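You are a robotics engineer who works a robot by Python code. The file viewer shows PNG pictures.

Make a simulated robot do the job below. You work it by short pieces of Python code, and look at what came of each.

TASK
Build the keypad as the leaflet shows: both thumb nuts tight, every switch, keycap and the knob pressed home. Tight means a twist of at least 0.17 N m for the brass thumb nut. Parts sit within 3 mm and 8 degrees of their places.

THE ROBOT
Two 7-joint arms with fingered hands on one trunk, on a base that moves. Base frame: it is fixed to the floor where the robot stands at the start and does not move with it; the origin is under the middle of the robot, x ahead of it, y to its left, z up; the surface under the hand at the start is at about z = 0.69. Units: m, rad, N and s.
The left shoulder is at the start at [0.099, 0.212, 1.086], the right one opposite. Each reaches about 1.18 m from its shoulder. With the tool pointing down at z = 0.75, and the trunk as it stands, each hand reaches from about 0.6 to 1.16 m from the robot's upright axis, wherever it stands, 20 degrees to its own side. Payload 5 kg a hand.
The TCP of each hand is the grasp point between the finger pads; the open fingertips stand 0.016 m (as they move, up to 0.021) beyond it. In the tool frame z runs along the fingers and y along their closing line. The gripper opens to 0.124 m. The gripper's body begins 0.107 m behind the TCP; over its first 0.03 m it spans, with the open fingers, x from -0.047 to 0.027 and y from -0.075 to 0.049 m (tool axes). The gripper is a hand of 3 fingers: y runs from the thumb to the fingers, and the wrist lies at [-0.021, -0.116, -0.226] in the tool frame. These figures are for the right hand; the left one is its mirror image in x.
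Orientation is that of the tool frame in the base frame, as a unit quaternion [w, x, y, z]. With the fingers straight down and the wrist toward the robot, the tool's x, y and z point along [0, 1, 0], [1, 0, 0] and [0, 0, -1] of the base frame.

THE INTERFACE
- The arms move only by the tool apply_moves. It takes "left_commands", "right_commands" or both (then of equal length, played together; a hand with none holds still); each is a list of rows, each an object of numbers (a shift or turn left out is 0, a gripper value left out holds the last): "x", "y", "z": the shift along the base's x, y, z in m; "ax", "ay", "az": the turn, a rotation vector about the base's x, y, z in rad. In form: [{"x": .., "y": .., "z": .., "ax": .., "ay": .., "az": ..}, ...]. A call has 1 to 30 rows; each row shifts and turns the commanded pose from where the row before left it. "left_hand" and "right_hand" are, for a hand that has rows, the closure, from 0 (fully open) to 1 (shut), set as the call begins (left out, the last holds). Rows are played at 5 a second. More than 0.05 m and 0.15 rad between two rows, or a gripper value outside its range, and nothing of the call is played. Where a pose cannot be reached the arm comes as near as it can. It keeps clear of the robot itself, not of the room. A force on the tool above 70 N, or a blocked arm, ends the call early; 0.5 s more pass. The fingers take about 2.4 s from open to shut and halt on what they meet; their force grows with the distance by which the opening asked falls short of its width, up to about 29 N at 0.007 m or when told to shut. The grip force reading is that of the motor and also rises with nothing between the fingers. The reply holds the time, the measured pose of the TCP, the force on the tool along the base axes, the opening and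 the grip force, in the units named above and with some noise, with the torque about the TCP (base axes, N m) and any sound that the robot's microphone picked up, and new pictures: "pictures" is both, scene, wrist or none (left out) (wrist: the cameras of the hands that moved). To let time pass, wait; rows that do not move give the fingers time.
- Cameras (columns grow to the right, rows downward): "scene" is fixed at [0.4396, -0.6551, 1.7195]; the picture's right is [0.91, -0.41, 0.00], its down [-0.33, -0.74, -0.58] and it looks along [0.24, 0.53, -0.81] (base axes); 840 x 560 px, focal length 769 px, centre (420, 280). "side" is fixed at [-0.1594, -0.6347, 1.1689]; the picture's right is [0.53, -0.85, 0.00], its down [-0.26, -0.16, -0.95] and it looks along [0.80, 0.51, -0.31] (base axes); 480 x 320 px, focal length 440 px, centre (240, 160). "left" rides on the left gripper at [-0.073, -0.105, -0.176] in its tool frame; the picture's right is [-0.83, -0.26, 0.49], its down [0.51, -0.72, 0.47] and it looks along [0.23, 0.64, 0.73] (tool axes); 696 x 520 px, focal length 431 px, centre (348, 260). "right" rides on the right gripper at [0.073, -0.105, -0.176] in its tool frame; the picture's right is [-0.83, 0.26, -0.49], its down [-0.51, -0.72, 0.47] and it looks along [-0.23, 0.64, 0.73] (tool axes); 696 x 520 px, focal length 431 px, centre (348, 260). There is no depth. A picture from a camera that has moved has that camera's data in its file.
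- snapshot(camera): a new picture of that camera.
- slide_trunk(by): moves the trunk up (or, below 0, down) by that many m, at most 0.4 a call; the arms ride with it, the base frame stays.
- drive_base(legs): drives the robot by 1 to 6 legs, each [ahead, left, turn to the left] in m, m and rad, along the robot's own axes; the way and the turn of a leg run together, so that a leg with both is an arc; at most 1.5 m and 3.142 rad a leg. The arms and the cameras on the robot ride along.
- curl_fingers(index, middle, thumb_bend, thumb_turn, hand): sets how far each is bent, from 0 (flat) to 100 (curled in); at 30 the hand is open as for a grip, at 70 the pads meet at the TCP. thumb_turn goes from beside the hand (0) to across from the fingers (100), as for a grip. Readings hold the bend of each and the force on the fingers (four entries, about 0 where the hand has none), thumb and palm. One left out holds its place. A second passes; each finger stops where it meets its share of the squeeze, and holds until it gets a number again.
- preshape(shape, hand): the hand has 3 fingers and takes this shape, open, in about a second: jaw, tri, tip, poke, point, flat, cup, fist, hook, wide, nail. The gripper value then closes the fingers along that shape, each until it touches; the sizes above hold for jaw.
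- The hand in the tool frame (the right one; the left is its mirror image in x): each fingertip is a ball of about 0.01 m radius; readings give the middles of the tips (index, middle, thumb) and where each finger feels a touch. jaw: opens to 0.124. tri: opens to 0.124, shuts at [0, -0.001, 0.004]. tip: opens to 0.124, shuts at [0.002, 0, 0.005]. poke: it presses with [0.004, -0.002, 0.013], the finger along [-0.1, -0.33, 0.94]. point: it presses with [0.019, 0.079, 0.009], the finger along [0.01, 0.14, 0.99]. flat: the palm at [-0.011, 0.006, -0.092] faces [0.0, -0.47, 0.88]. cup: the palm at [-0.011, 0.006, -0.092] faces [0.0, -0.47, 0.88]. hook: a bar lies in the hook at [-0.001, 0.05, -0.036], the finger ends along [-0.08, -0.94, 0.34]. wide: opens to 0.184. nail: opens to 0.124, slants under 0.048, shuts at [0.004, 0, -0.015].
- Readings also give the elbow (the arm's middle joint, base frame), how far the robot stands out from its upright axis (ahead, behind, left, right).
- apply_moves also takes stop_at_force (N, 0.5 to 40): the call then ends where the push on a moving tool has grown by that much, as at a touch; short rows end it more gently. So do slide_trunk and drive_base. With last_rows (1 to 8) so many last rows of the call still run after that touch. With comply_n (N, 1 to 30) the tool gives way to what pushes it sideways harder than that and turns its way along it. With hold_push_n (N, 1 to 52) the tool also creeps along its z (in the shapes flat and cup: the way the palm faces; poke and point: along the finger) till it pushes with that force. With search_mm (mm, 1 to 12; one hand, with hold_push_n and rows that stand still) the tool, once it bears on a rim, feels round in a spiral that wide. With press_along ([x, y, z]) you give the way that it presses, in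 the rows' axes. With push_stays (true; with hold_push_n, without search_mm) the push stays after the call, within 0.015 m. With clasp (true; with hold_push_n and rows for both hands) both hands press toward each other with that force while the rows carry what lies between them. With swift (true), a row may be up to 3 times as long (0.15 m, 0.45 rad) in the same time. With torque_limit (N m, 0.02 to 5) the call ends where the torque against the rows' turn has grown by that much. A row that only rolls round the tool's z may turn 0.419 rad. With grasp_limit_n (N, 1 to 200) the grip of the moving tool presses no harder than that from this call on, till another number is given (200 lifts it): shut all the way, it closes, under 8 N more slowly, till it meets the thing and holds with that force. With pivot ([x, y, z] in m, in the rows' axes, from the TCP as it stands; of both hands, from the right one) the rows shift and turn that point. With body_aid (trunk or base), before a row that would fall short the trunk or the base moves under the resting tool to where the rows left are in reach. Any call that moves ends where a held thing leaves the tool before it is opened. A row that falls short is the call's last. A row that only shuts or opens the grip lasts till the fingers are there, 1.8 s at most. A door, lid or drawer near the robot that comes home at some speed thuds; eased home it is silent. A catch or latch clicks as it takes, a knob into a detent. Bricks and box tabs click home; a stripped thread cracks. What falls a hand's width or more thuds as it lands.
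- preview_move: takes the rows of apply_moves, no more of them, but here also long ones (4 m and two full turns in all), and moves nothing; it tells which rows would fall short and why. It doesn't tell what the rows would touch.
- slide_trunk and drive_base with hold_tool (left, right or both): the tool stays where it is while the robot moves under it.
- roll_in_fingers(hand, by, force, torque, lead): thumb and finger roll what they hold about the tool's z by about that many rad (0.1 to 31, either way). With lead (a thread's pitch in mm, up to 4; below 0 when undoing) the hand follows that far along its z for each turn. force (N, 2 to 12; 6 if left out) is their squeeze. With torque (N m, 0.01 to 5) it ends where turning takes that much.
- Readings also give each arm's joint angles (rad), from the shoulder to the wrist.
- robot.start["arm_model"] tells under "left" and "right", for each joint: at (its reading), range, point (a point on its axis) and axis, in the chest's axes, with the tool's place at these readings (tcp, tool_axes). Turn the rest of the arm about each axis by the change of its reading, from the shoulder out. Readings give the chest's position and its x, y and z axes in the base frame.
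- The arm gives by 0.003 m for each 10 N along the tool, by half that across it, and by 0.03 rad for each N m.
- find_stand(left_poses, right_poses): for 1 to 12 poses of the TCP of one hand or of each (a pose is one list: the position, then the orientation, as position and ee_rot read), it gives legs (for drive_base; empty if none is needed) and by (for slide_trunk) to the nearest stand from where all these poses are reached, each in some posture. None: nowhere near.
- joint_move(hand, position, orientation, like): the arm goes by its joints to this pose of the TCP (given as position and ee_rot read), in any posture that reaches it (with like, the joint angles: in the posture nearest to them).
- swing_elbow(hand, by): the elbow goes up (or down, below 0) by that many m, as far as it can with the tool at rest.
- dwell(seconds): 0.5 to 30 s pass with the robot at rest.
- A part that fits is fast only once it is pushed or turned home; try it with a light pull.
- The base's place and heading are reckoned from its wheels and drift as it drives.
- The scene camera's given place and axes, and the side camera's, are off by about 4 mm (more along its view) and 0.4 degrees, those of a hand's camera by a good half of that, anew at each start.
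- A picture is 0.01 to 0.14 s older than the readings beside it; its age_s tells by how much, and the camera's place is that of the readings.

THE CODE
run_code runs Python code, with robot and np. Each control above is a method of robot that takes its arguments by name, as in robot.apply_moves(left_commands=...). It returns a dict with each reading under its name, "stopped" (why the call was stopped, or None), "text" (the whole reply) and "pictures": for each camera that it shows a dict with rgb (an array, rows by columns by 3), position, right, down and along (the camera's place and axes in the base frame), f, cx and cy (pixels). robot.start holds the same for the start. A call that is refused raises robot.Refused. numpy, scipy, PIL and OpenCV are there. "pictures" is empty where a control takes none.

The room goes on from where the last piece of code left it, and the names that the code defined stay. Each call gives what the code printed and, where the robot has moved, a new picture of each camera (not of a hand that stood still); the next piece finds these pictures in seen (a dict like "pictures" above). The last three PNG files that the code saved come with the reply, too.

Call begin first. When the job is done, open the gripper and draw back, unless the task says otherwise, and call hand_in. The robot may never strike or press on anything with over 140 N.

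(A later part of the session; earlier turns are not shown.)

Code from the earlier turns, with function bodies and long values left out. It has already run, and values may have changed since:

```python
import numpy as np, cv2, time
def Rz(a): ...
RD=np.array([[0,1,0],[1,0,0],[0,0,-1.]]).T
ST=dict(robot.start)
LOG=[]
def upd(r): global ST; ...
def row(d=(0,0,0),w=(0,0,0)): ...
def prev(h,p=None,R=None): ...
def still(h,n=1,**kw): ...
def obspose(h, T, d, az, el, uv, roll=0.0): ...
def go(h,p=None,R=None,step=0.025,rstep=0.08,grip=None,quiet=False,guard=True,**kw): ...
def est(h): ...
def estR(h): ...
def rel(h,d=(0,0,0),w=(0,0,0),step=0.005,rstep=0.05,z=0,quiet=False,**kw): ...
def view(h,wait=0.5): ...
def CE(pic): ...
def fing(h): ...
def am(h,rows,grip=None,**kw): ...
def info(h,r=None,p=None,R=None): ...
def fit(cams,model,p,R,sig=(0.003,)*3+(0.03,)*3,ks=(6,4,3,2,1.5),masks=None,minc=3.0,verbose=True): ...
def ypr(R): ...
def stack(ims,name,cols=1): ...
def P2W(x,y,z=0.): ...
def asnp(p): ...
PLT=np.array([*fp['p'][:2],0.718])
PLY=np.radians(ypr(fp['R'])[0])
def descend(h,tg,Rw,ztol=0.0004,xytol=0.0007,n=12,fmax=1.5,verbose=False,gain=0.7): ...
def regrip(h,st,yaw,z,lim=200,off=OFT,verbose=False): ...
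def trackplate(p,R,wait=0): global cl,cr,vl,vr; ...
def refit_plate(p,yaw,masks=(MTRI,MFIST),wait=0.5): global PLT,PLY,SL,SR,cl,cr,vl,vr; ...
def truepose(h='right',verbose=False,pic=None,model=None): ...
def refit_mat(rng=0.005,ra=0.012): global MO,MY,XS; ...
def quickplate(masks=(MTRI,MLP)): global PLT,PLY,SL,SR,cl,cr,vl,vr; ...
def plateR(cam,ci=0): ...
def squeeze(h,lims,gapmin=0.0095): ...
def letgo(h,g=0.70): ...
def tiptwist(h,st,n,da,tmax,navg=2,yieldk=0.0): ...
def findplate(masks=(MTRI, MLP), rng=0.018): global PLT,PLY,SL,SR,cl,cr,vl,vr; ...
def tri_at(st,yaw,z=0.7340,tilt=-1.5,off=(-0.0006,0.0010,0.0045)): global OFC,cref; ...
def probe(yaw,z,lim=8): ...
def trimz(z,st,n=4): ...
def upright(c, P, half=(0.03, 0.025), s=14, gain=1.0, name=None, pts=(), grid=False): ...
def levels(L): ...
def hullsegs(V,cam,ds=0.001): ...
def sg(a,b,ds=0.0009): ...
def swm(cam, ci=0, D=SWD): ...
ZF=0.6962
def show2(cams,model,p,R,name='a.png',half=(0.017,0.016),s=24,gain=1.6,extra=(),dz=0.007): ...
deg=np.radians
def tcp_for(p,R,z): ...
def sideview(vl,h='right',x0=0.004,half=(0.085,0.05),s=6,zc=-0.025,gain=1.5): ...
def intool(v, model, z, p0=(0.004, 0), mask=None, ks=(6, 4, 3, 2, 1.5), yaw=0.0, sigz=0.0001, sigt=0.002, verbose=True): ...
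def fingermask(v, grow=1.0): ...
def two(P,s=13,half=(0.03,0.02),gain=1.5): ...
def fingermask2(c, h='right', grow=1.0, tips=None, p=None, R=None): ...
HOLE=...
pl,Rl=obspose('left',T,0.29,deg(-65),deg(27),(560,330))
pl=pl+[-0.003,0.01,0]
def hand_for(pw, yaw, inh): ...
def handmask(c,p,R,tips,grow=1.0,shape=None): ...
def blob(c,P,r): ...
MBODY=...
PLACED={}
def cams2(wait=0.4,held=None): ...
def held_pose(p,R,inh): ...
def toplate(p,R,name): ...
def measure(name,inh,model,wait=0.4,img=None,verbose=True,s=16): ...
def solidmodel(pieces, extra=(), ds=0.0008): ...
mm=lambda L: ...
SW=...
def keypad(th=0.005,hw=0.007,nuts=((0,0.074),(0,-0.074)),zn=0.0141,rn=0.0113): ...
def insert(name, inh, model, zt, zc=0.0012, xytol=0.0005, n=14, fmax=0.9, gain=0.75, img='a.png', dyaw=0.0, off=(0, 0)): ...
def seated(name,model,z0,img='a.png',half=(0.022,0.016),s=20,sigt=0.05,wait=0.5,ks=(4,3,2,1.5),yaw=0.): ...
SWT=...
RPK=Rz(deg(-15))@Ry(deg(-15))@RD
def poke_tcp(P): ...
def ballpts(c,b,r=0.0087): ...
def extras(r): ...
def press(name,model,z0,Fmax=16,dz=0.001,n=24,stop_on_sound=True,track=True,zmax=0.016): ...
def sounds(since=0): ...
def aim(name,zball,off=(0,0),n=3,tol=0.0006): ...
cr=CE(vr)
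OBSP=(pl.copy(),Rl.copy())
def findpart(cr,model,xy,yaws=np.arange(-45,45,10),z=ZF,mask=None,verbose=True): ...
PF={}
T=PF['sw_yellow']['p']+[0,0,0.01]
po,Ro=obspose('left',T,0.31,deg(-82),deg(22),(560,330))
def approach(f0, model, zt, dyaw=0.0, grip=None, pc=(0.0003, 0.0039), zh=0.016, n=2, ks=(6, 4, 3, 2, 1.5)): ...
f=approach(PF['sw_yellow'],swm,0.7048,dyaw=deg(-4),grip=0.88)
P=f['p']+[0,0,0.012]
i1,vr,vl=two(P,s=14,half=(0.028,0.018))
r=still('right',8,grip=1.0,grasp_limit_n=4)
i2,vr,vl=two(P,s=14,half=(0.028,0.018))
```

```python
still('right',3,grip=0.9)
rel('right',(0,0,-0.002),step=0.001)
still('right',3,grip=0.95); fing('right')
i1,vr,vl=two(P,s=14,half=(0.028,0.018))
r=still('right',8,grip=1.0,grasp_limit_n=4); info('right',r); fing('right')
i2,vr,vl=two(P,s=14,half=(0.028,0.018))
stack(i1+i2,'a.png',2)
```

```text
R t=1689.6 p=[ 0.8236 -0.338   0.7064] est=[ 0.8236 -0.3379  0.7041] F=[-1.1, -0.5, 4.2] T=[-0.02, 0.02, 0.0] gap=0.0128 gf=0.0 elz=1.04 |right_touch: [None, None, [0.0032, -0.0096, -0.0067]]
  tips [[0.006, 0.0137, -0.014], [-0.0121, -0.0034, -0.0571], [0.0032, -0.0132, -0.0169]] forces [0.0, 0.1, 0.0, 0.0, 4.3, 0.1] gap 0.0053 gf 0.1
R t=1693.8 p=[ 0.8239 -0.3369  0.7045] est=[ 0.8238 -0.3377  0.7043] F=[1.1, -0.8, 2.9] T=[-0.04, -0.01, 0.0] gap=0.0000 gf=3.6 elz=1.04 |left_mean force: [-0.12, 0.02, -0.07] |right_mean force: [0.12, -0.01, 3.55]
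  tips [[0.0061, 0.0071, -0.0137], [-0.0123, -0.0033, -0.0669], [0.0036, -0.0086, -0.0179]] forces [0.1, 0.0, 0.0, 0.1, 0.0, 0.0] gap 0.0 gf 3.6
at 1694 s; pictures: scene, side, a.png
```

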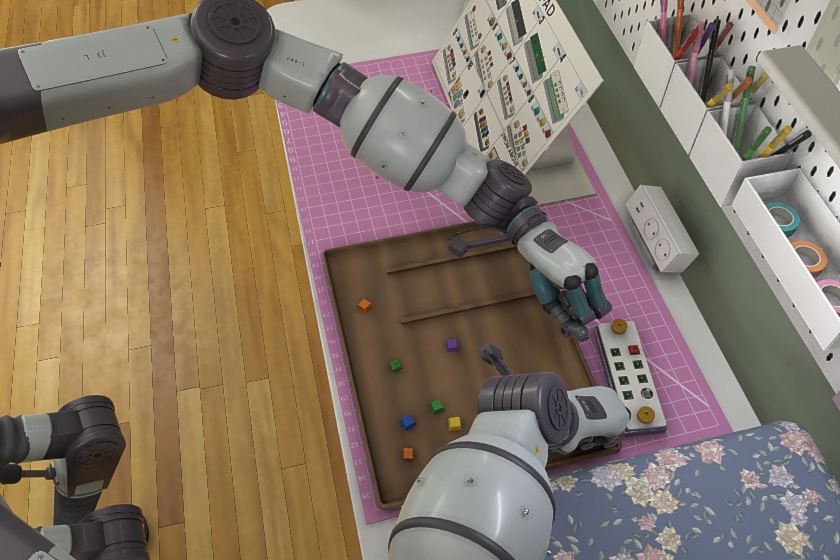

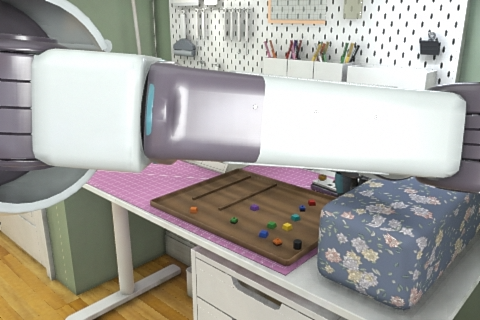

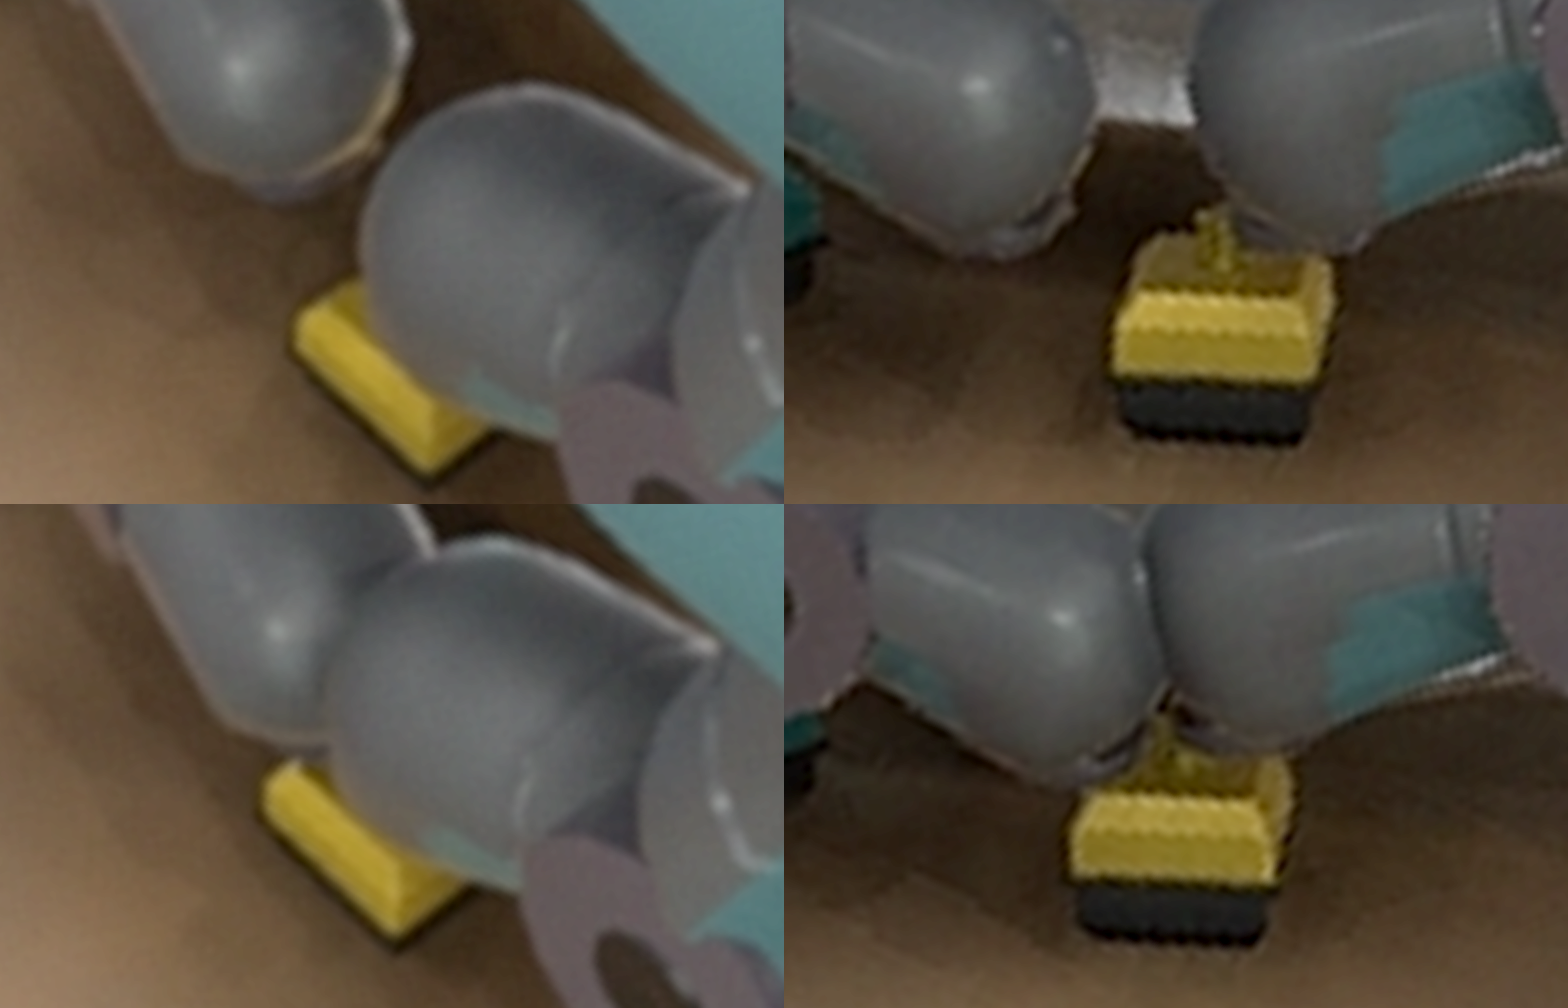

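```python
u=-(estR('right')@np.array([0,1.,0])); u[2]=0
ims=[]
for k in range(2):
    r=am('right',[row()]*2+[row(u*0.0015)]*(4 if k==0 else 16),hold_push_n=1.5,press_along=[0,0,-1]); info('right',r); fing('right')
    Pn=est('right')+estR('right')@np.array([0.004,0,0]); i1,vr,vl=two(Pn,s=14,half=(0.028,0.018)); ims+=i1
    g=intool(vr,swm,ZF-est('right')[2],mask=fingermask(vr),yaw=deg(4))
    if g['inl']<12 or abs(g['p'][0])>0.003: break
stack(ims,'a.png',2)
```

```text
R t=1695.9 p=[ 0.8195 -0.3367  0.705 ] est=[ 0.8195 -0.3367  0.705 ] F=[0.2, 0.3, 1.6] T=[0.01, -0.01, 0.02] gap=0.0000 gf=4.3 elz=1.04
  tips [[0.0061, 0.0071, -0.0137], [-0.0123, -0.0033, -0.0669], [0.0036, -0.0086, -0.0179]] forces [0.1, 0.0, 0.1, 0.0, 0.1, 0.0] gap 0.0 gf 4.3
  fit p [-0.0017  0.0041 -0.0088] ypr [ 4.9  -0.   -0.01] dx [-1.7  0.1 -0.  -0.1 -0.  15.8] inl 37/45 med 0.33 sd [ 0.19  0.11  0.1   2.    2.   27.23]
R t=1700.3 p=[ 0.7951 -0.3356  0.7051] est=[ 0.7951 -0.3356  0.7051] F=[0.0, -1.2, 1.3] T=[0.03, 0.01, -0.04] gap=0.0000 gf=4.3 elz=1.04
  tips [[0.0061, 0.0071, -0.0137], [-0.0123, -0.0033, -0.0669], [0.0036, -0.0086, -0.0179]] forces [0.0, 0.1, 0.0, 0.1, 0.0, 0.0] gap 0.0 gf 4.3
  fit p [-0.0015  0.0041 -0.0089] ypr [ 2.75 -0.   -0.01] dx [ -1.5   0.1  -0.   -0.1  -0.  -21.8] inl 40/46 med 0.20 sd [ 0.17  0.1   0.1   2.    2.   24.53]
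at 1701 s; pictures: scene, right, side, a.png
```

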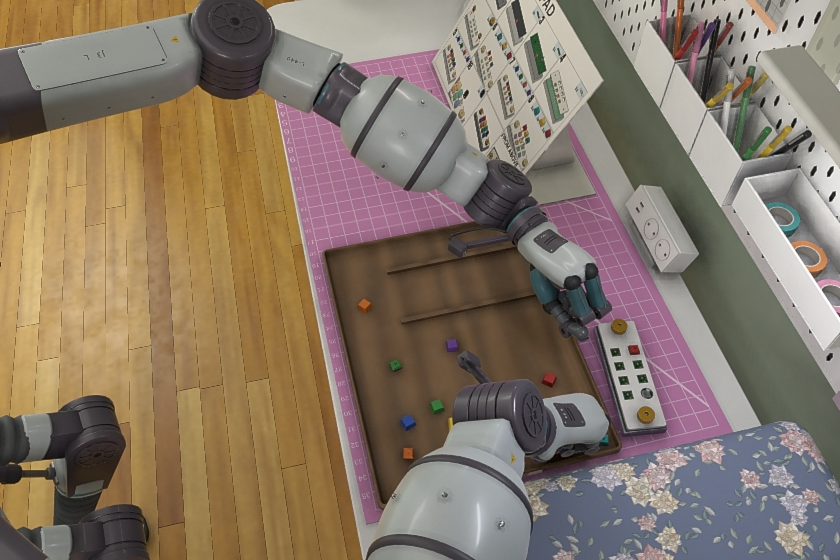

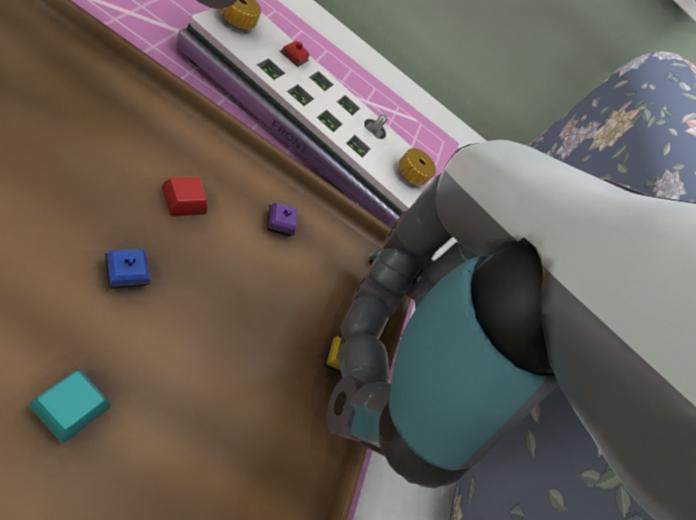

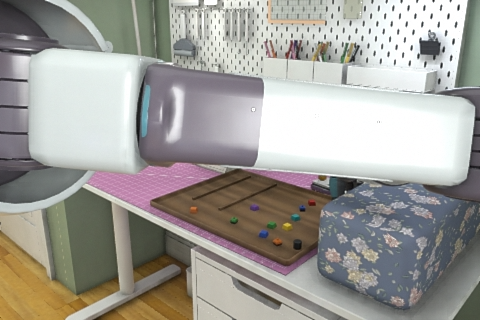

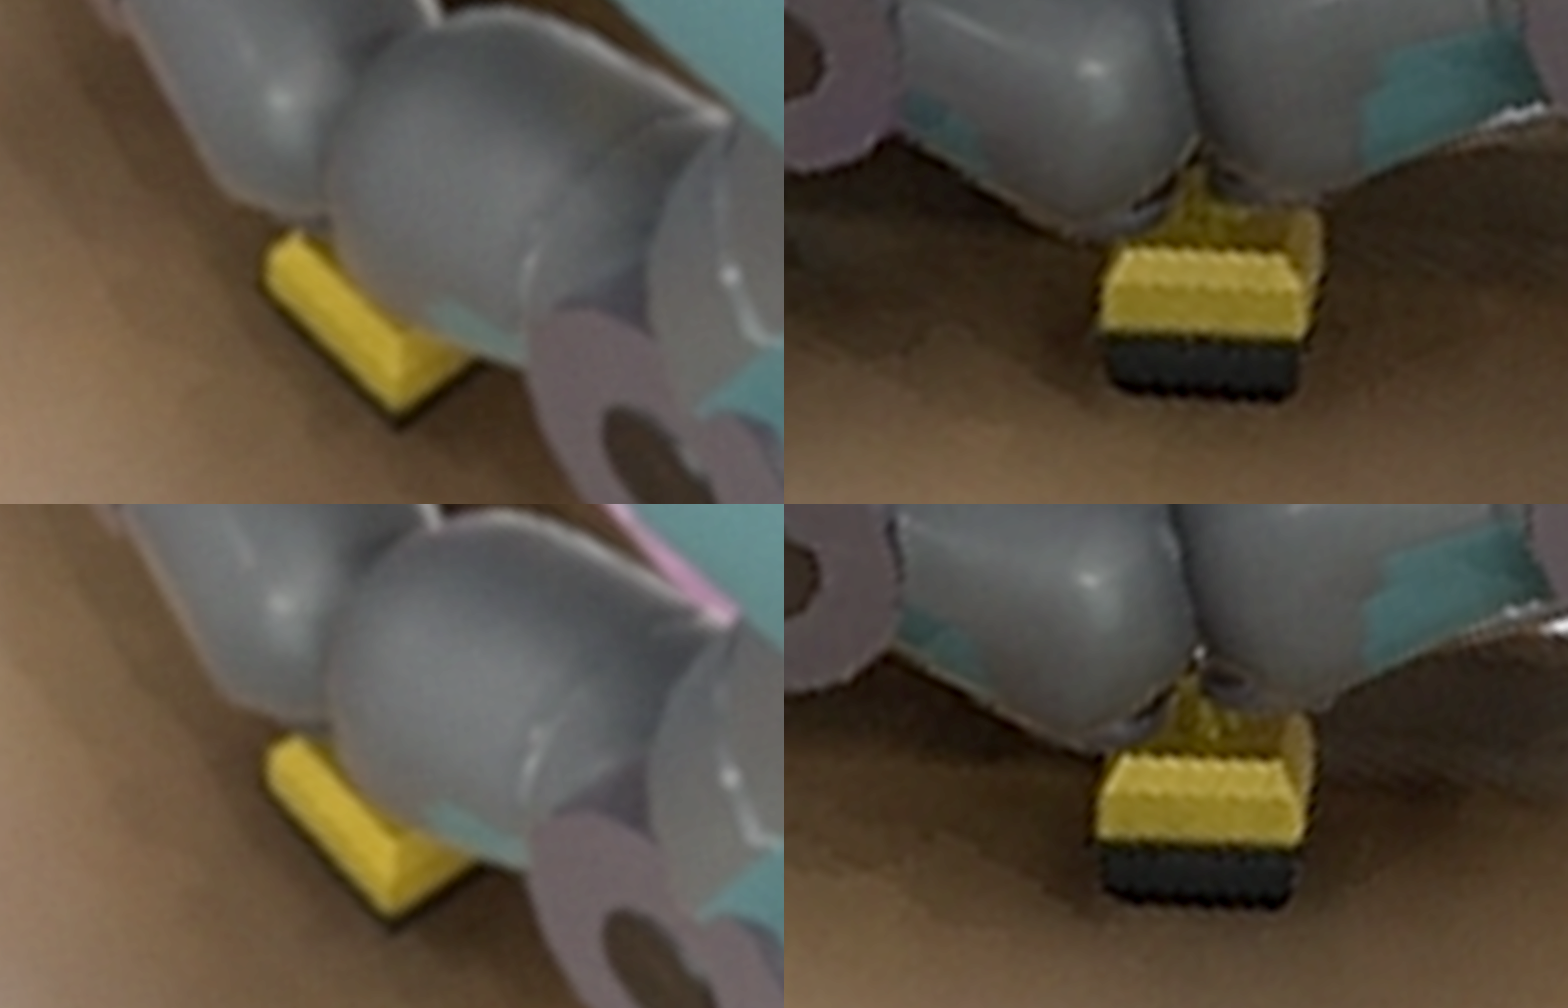

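```python
rel('right',(0,0,0.008),step=0.002); still('right',4,grip=0.83); rel('right',(0,0,0.008),quiet=True)
vr=view('right'); cr=CE(vr)
f=findpart(cr,swm,(est('right')+estR('right')@np.array([0.004,-0.0015,0]))[:2],[-10,-4,2],mask=handmask(cr,est('right'),estR('right'),vr['tips'])|MBODY)
def skirtgrab(f,zt=0.6986,lim=4,lift=0.006,img='a.png'):
    f=approach(f,swm,zt,dyaw=deg(-4),grip=0.83,zh=0.018)
    P=f['p']+[0,0,0.008]
    still('right',3,grip=0.89); i1,vr,vl=two(P,s=14,half=(0.028,0.018))
    z0=ZF-est('right')[2]
    r=still('right',8,grip=1.0,grasp_limit_n=lim); info('right',r); fing('right')
    if min(ST['right_finger forces'][0],ST['right_finger forces'][4])>2: rel('right',(0,0,lift),step=0.002)
    i2,vr,vl=two(P+[0,0,lift],s=14,half=(0.028,0.018))
    g=intool(vr,swm,z0,mask=fingermask(vr),sigz=0.0003,sigt=0.04,yaw=deg(4),ks=(4,3,2,1.5))
    stack(i1+i2,img,2)
    return dict(p=g['p'].copy(),yaw=deg(ypr(g['R'])[0]))
INH=skirtgrab(f); print(INH)
```

```text
R t=1701.9 p=[ 0.7941 -0.3369  0.7118] est=[ 0.7946 -0.3363  0.7124] F=[0.6, 0.3, 0.7] T=[-0.02, 0.0, 0.0] gap=0.0000 gf=4.1 elz=1.04
  part [ 0.7934 -0.3319  0.6962] yaw -3.4 inl 56 70
  in hand [  0.1   4.2 -20.4] yaw 4.0 inl 53 71
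  in hand [ 1.7  3.  -8.4] yaw 4.1 inl 31 66
R t=1708.7 p=[ 0.7925 -0.3353  0.698 ] est=[ 0.7933 -0.3359  0.6985] F=[0.0, -0.5, -0.2] T=[0.04, -0.01, 0.0] gap=0.0212 gf=0.1 elz=1.03
R t=1712.8 p=[ 0.7924 -0.3353  0.6985] est=[ 0.7932 -0.3358  0.6985] F=[-0.3, -0.3, 1.5] T=[-0.05, 0.03, -0.01] gap=0.0074 gf=3.9 elz=1.03 |left_mean force: [-0.03, -0.09, 0.13] |right_mean force: [0.03, 0.06, 1.1] |right_touch: [[0.0001, 0.0077, -0.0068], None, [-0.0007, -0.0063, -0.0057]]
  tips [[0.0057, 0.0141, -0.0135], [-0.0135, -0.0044, -0.0657], [0.0028, -0.0145, -0.0161]] forces [3.8, 0.0, 0.1, 0.0, 3.8, 0.1] gap 0.0074 gf 3.9
R t=1713.5 p=[ 0.7922 -0.3377  0.7046] est=[ 0.793  -0.3361  0.7045] F=[-0.4, 0.1, -0.4] T=[-0.02, -0.02, 0.01] gap=0.0070 gf=4.0 elz=1.03 |right_touch: [[-0.0003, 0.0066, -0.0055], None, [-0.0023, -0.0074, -0.0058]]
  fit p [-0.0002  0.0052 -0.0023] ypr [ 6.4  -0.17 -2.17] dx [ -0.2   1.2   0.  -37.4  -6.4  41.8] inl 45/53 med 0.17 sd [ 0.29  0.19  0.3  22.8  36.62 22.94]
{'p': array([-0.0002,  0.0052, -0.0023]), 'yaw': np.float64(0.11164597868806046)}
at 1714 s; pictures: scene, right, side, a.png
```

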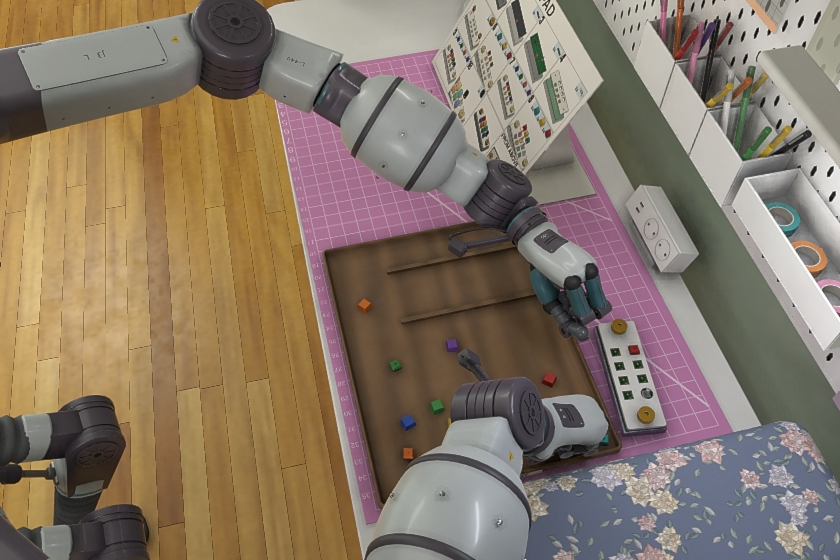

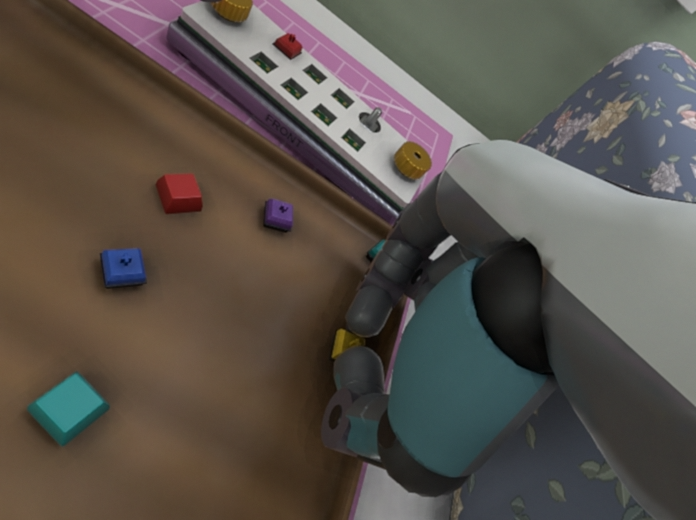

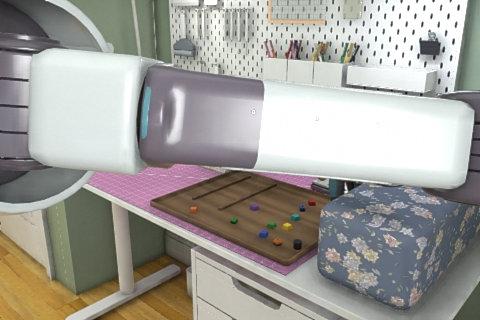

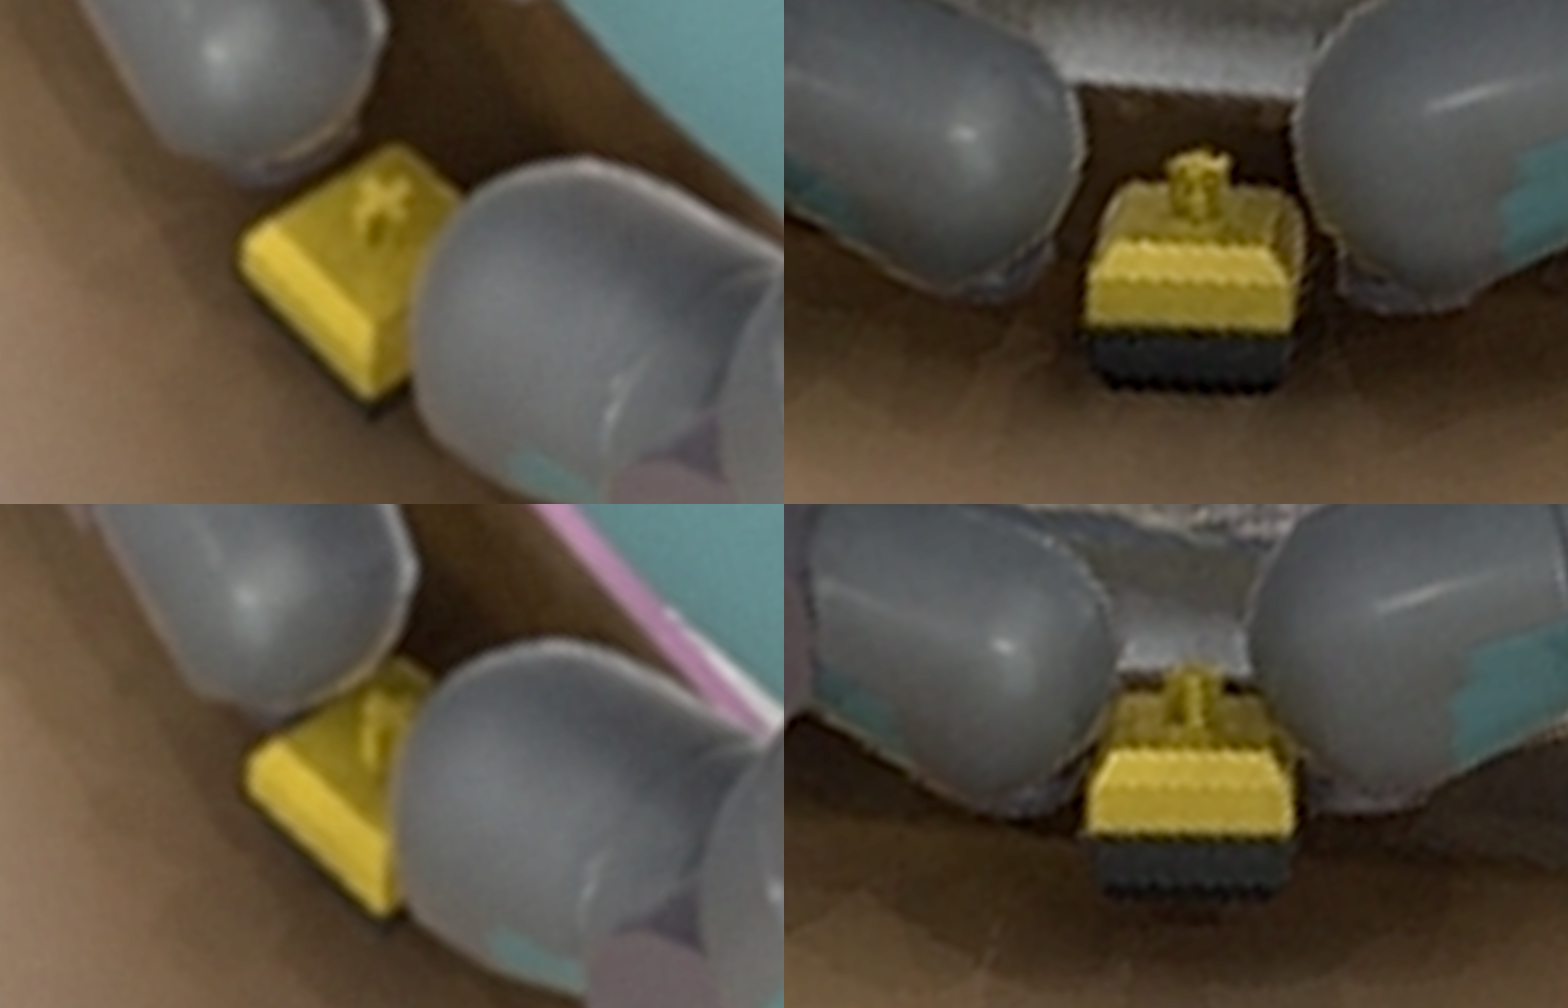

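```python
def insert(name,inh,model,zt,zc=0.0015,xytol=0.0005,n=16,fmax=0.9,gain=0.75,img='a.png',dyaw=0.,off=(0,0),dzmax=0.0012):
    g0=ST['right_finger_gap']; f=None; why='steps'
    for i in range(n):
        f=measure(name,inh,model); F=np.array(ST['right_mean force'])
        e=P2W(HOLE[name][0]+off[0],HOLE[name][1]+off[1],zt)-f['p']; z=f['p'][2]-PLT[2]; da=PLY+dyaw-deg(ypr(f['R'])[0])
        if abs(ST['right_finger_gap']-g0)>0.003: why='slipped'; break
        if np.linalg.norm(e[:2])>0.006 or f['inl']<0.4*f['n']: why='lost'; break
        if e[2]>-0.0003: why='depth'; break
        if F[2]>fmax or np.linalg.norm(F[:2])>1.8: why='force'; break
        Q=f['Rt']@RD.T; inh['p']=0.5*inh['p']+0.5*Q.T@(f['p']-f['pt'])
        d=e*gain; ok=np.linalg.norm(e[:2])<xytol
        if z>zc+0.0008: d[2]=-min(0.002,max(0.0006,(z-zc)*0.6))
        else: d[2]=max(e[2],-dzmax) if (ok or z<zc-0.0015) else 0
        if np.linalg.norm(e[:2])<0.00025 or z<zc-0.003: d[:2]=0
        w=np.array([0,0,da*0.6 if (abs(da)>0.025 and z>zc) else 0]); d+=np.cross(w,f['pt']-f['p'])
        r=rel('right',d,w,quiet=True)
        if extras(r): print('   ',extras(r))
        if r['stopped']: why='stopped'; break
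    print('  insert ends:',why); f['why']=why
    if img: show2(f['cams'],model,f['p'],f['R'],name=img,half=(0.028,0.02),s=16,gain=1.5,dz=0.003)
    return f
def obs_plate(name,dy=0.0):
    y=HOLE[name][1]; p=OBSP[0]+Rz(PLY)@np.array([0,(y-0.036)*0.8+dy,0])
    if np.linalg.norm(p-est('left'))>0.003: go('left',p,OBSP[1],step=0.02,quiet=True)
def carry(name,inh,zh=0.006,dyaw=0.):
    if est('right')[2]<0.755: go('right',[*est('right')[:2],0.76],estR('right'),step=0.008,quiet=True)
    obs_plate(name)
    p,R=hand_for(P2W(*HOLE[name],zh),PLY+dyaw,inh)
    go('right',[p[0]-0.03,p[1]-0.02,0.76],R,step=0.015,rstep=0.06,quiet=True)
    go('right',p+[0,0,0.018],R,step=0.01,stop_at_force=3,quiet=True)
    return go('right',p,R,step=0.004,stop_at_force=2)
n0=len(LOG)
carry('yellow',INH)
f=insert('yellow',INH,SW,-0.003); fing('right'); print(sounds(n0))
```

```text
R t=1725.0 p=[ 0.9667 -0.2756  0.7275] est=[ 0.9667 -0.2758  0.7266] F=[0.4, 0.5, -0.2] T=[0.01, -0.03, 0.01] gap=0.0070 gf=4.0 elz=1.03 eR=[-0.002, 0.006, -0.003] |right_touch: [[0.0003, 0.0076, -0.0064], None, [-0.0015, -0.0075, -0.0067]]
  by hand [ 0.96 -2.85  5.14] [-0.5  0.4 -0.3] | seen [-0.31 -1.89  7.15] [ 1.2  0.1 -0.3] inl 90 124 plate inl [177, 301] F [0.02, 0.1, 0.27]
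  by hand [ 0.42 -1.43  3.14] [-0.5  0.4 -0.3] | seen [-0.58 -0.44  4.68] [ 0.2 -0.9 -0.9] inl 107 129 plate inl [171, 286] F [-0.22, 0.18, -0.05]
  by hand [0.13 0.44 2.62] [-0.6  0.4 -0.3] | seen [-0.46  0.93  3.5 ] [ 0.  -0.6 -1.4] inl 105 128 plate inl [166, 283] F [0.09, 0.05, 0.06]
  by hand [0.36 0.45 0.35] [-0.5  0.4 -0.3] | seen [0.33 0.66 0.36] [ 0.1 -0.9 -0.5] inl 94 133 plate inl [163, 270] F [-0.12, -0.14, 0.26]
  by hand [0.41 0.52 1.38] [-0.6  0.4 -0.3] | seen [0.24 0.64 1.73] [ 0.4 -0.8 -1.2] inl 96 132 plate inl [162, 275] F [0.18, -0.14, -0.13]
  by hand [-0.68  0.68  1.53] [-0.6  0.4 -0.3] | seen [-0.73  0.77  1.66] [ 0.1 -0.8 -0.9] inl 101 133 plate inl [163, 267] F [0.09, 0.1, 0.02]
  by hand [0.27 0.67 1.57] [-0.6  0.4 -0.3] | seen [0.22 0.71 1.56] [ 0.3 -0.7 -0.7] inl 102 134 plate inl [166, 273] F [0.18, 0.02, -0.36]
  by hand [ 0.14 -0.35  1.48] [-0.5  0.4 -0.3] | seen [ 0.03 -0.3   1.61] [ 0.1 -0.3 -1. ] inl 100 130 plate inl [167, 273] F [-0.37, 0.27, 0.12]
  by hand [ 0.07 -0.25  0.52] [-0.6  0.3 -0.3] | seen [ 0.18 -0.31  0.35] [-0.1 -0.8 -0.9] inl 108 132 plate inl [166, 267] F [0.0, 0.0, 0.44]
  by hand [ 0.11 -0.42 -0.47] [-0.6  0.4 -0.3] | seen [ 0.99 -1.13 -1.75] [-0.8  0.5 -1.3] inl 87 125 plate inl [166, 255] F [-0.39, -0.65, 0.28]
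  by hand [ 0.47 -1.04 -1.75] [-0.6  0.4 -0.3] | seen [ 1.16 -1.47 -2.04] [ 0.2 -0.  -1.2] inl 83 117 plate inl [168, 243] F [-0.48, -0.84, 0.46]
  by hand [ 0.74 -1.5  -2.51] [-0.6  0.4 -0.3] | seen [ 1.09 -1.73 -2.18] [ 0.7  0.6 -2.6] inl 80 113 plate inl [167, 240] F [-0.44, -0.74, 0.96]
  insert ends: force
  tips [[0.0064, 0.0127, -0.0134], [-0.0135, -0.0044, -0.0657], [0.0028, -0.0145, -0.0161]] forces [3.3, 0.0, 0.1, 0.1, 3.1, 0.1] gap 0.0069 gf 4.1
[]
at 1737 s; pictures: scene, right, left, side, a.png
```

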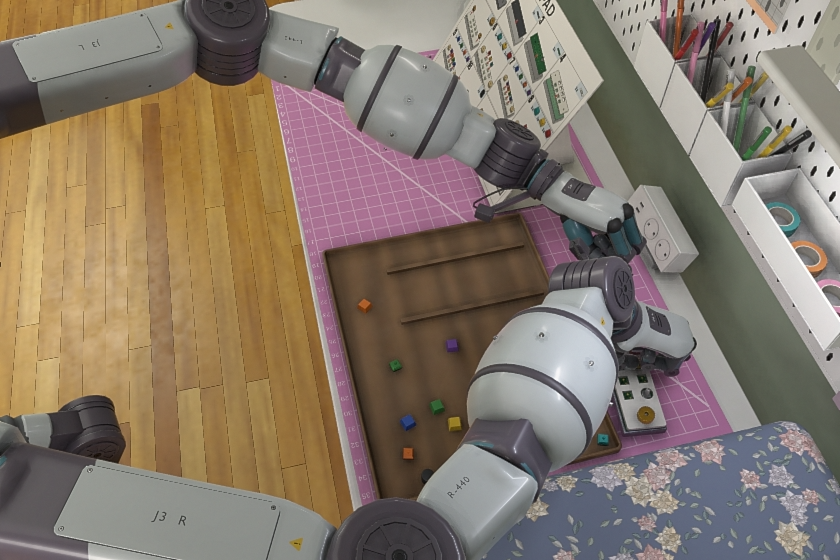

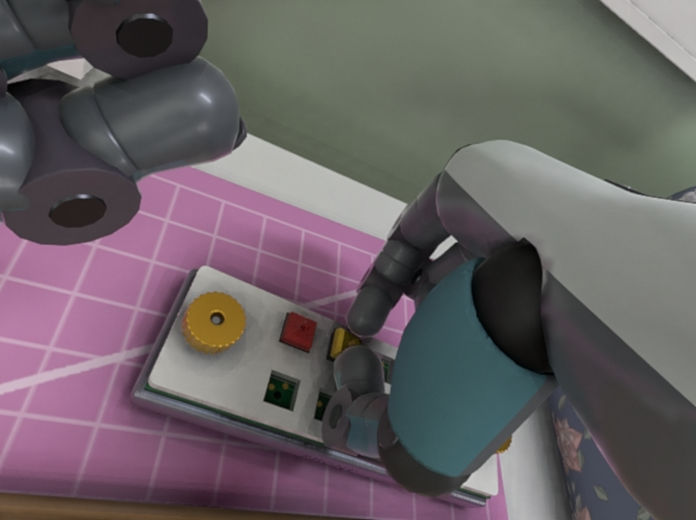

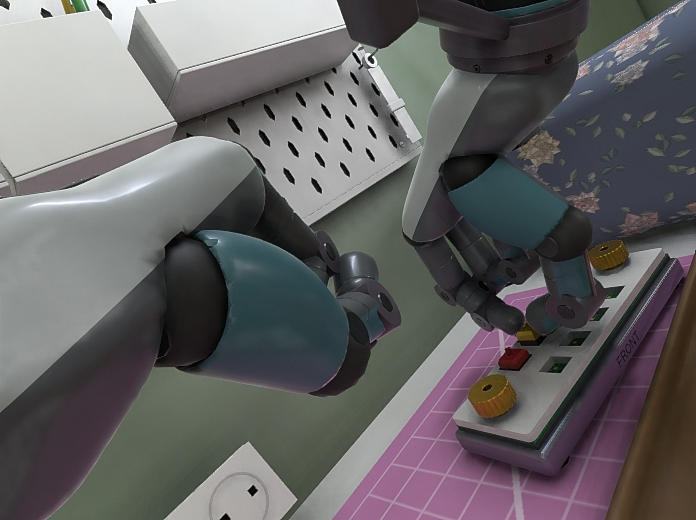

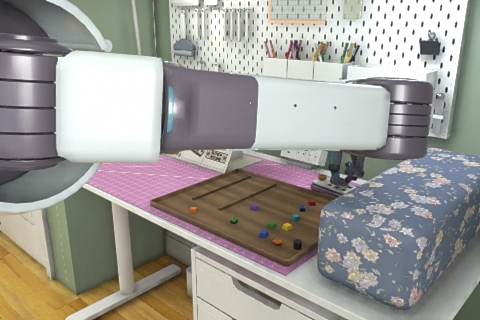

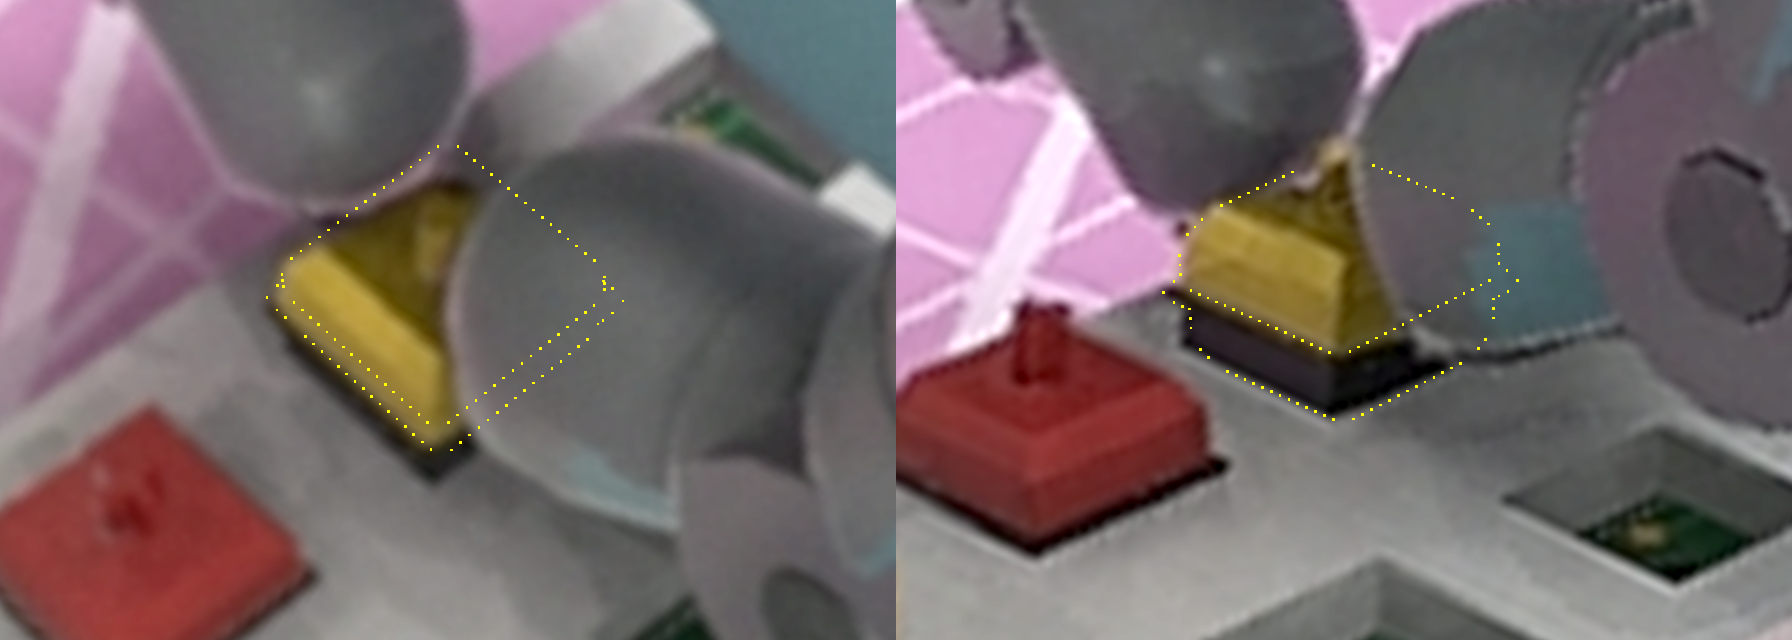

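```python
r=still('right',4,grip=0.85); info('right',r); fing('right')
rel('right',(0,0,0.025),step=0.004)
f=seated('yellow',SWT,-0.0042); print(sounds(n0))
```

```text
R t=1739.1 p=[ 0.967  -0.2759  0.7172] est=[ 0.9667 -0.2761  0.7167] F=[-0.2, 0.6, -0.1] T=[-0.01, 0.01, -0.03] gap=0.0177 gf=0.1 elz=1.02 |left_mean force: [-0.03, 0.06, -0.04] |right_mean force: [-0.1, -0.23, 0.11]
  tips [[0.0056, 0.0187, -0.0137], [-0.0129, -0.0042, -0.057], [0.0019, -0.0196, -0.0166]] forces [0.1, 0.0, 0.0, 0.1, 0.1, 0.0] gap 0.0177 gf 0.1
R t=1740.8 p=[ 0.9658 -0.2773  0.743 ] est=[ 0.9666 -0.2763  0.742 ] F=[0.2, 0.2, 0.0] T=[0.01, -0.02, -0.01] gap=0.0177 gf=0.0 elz=1.04
  yellow sits at [ 0.01 -0.03 -4.6 ] [ 0.3 -0.6  0.2] inl 204 219 plate [167, 330] [-0.3  0.7]
[]
at 1741 s; pictures: scene, right, side, a.png
```

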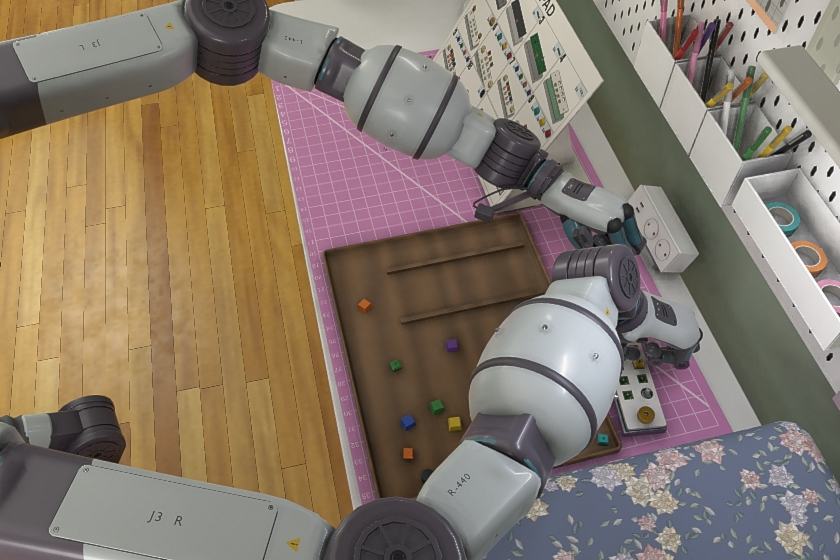

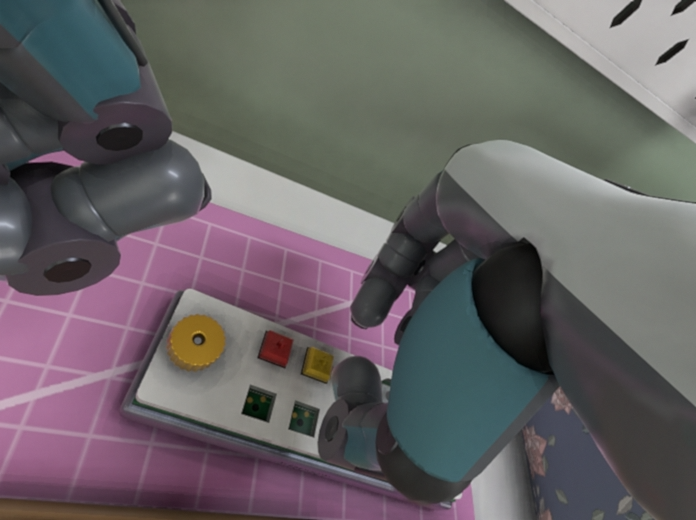

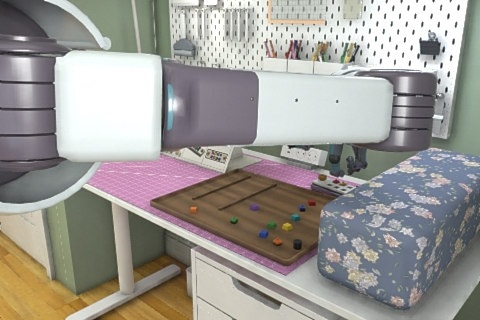

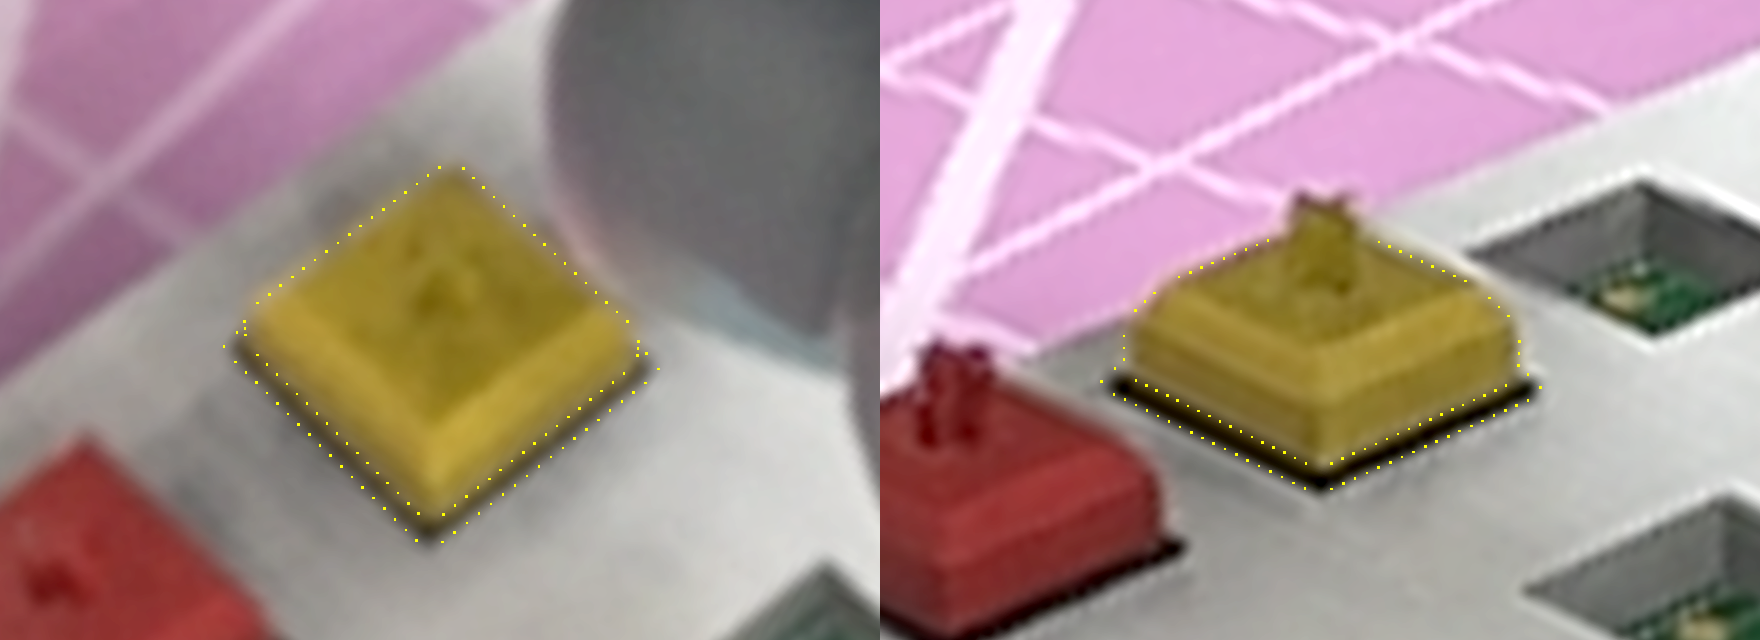

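```python
def to_poke():
    if ST['right_shape']!='poke':
        if est('right')[2]<0.757: go('right',[*est('right')[:2],0.758],estR('right'),step=0.008,quiet=True)
        upd(robot.preshape(shape='poke',hand='right')); still('right',2)
def poke_press(name,model=None,ztop=0.0103,z0=-0.0046,Fmax=5.0,off=(0.001,0),track=False,img='a.png',dz=0.001):
    model=model or SWT; n0=len(LOG); to_poke()
    go('right',poke_tcp(P2W(*HOLE[name],ztop+0.024)),RPK,step=0.01,rstep=0.05,stop_at_force=2.5,quiet=True)
    go('right',poke_tcp(P2W(*HOLE[name],ztop+0.0145)),RPK,step=0.004,stop_at_force=2,quiet=True)
    if not aim(name,ztop+0.0107,off=off): return None
    log,F,snd=press(name,model,z0,Fmax=Fmax,track=track,dz=dz)
    rel('right',(0,0,0.022),step=0.002,quiet=True)
    f=seated(name,model,z0,img=img); print(' ',sounds(n0)); return f
PLACED['yellow']=(0.004,0.0115)
f=poke_press('yellow')
```

```text
ball [ 2.15 -1.52 24.25] [223, 349]
  ball [ 0.71 -0.02 20.51] [213, 348]
  -1.0 F [-0.5 -0.2  0.8]  []
  -1.9 F [-0.6 -0.1  1. ]  []
  -2.9 F [-0.3 -0.3  1.5]  []
  -3.9 F [-0.4 -0.2  2.6]  [('heard', 'snap')]
  yellow sits at [-0.03  0.12 -4.51] [ 0.4 -0.5  0.2] inl 215 222 plate [242, 351] [-0.3  0.6]
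  [('time_s: 1753.7', 'heard: snap')]
at 1757 s; pictures: scene, right, side, a.png
```

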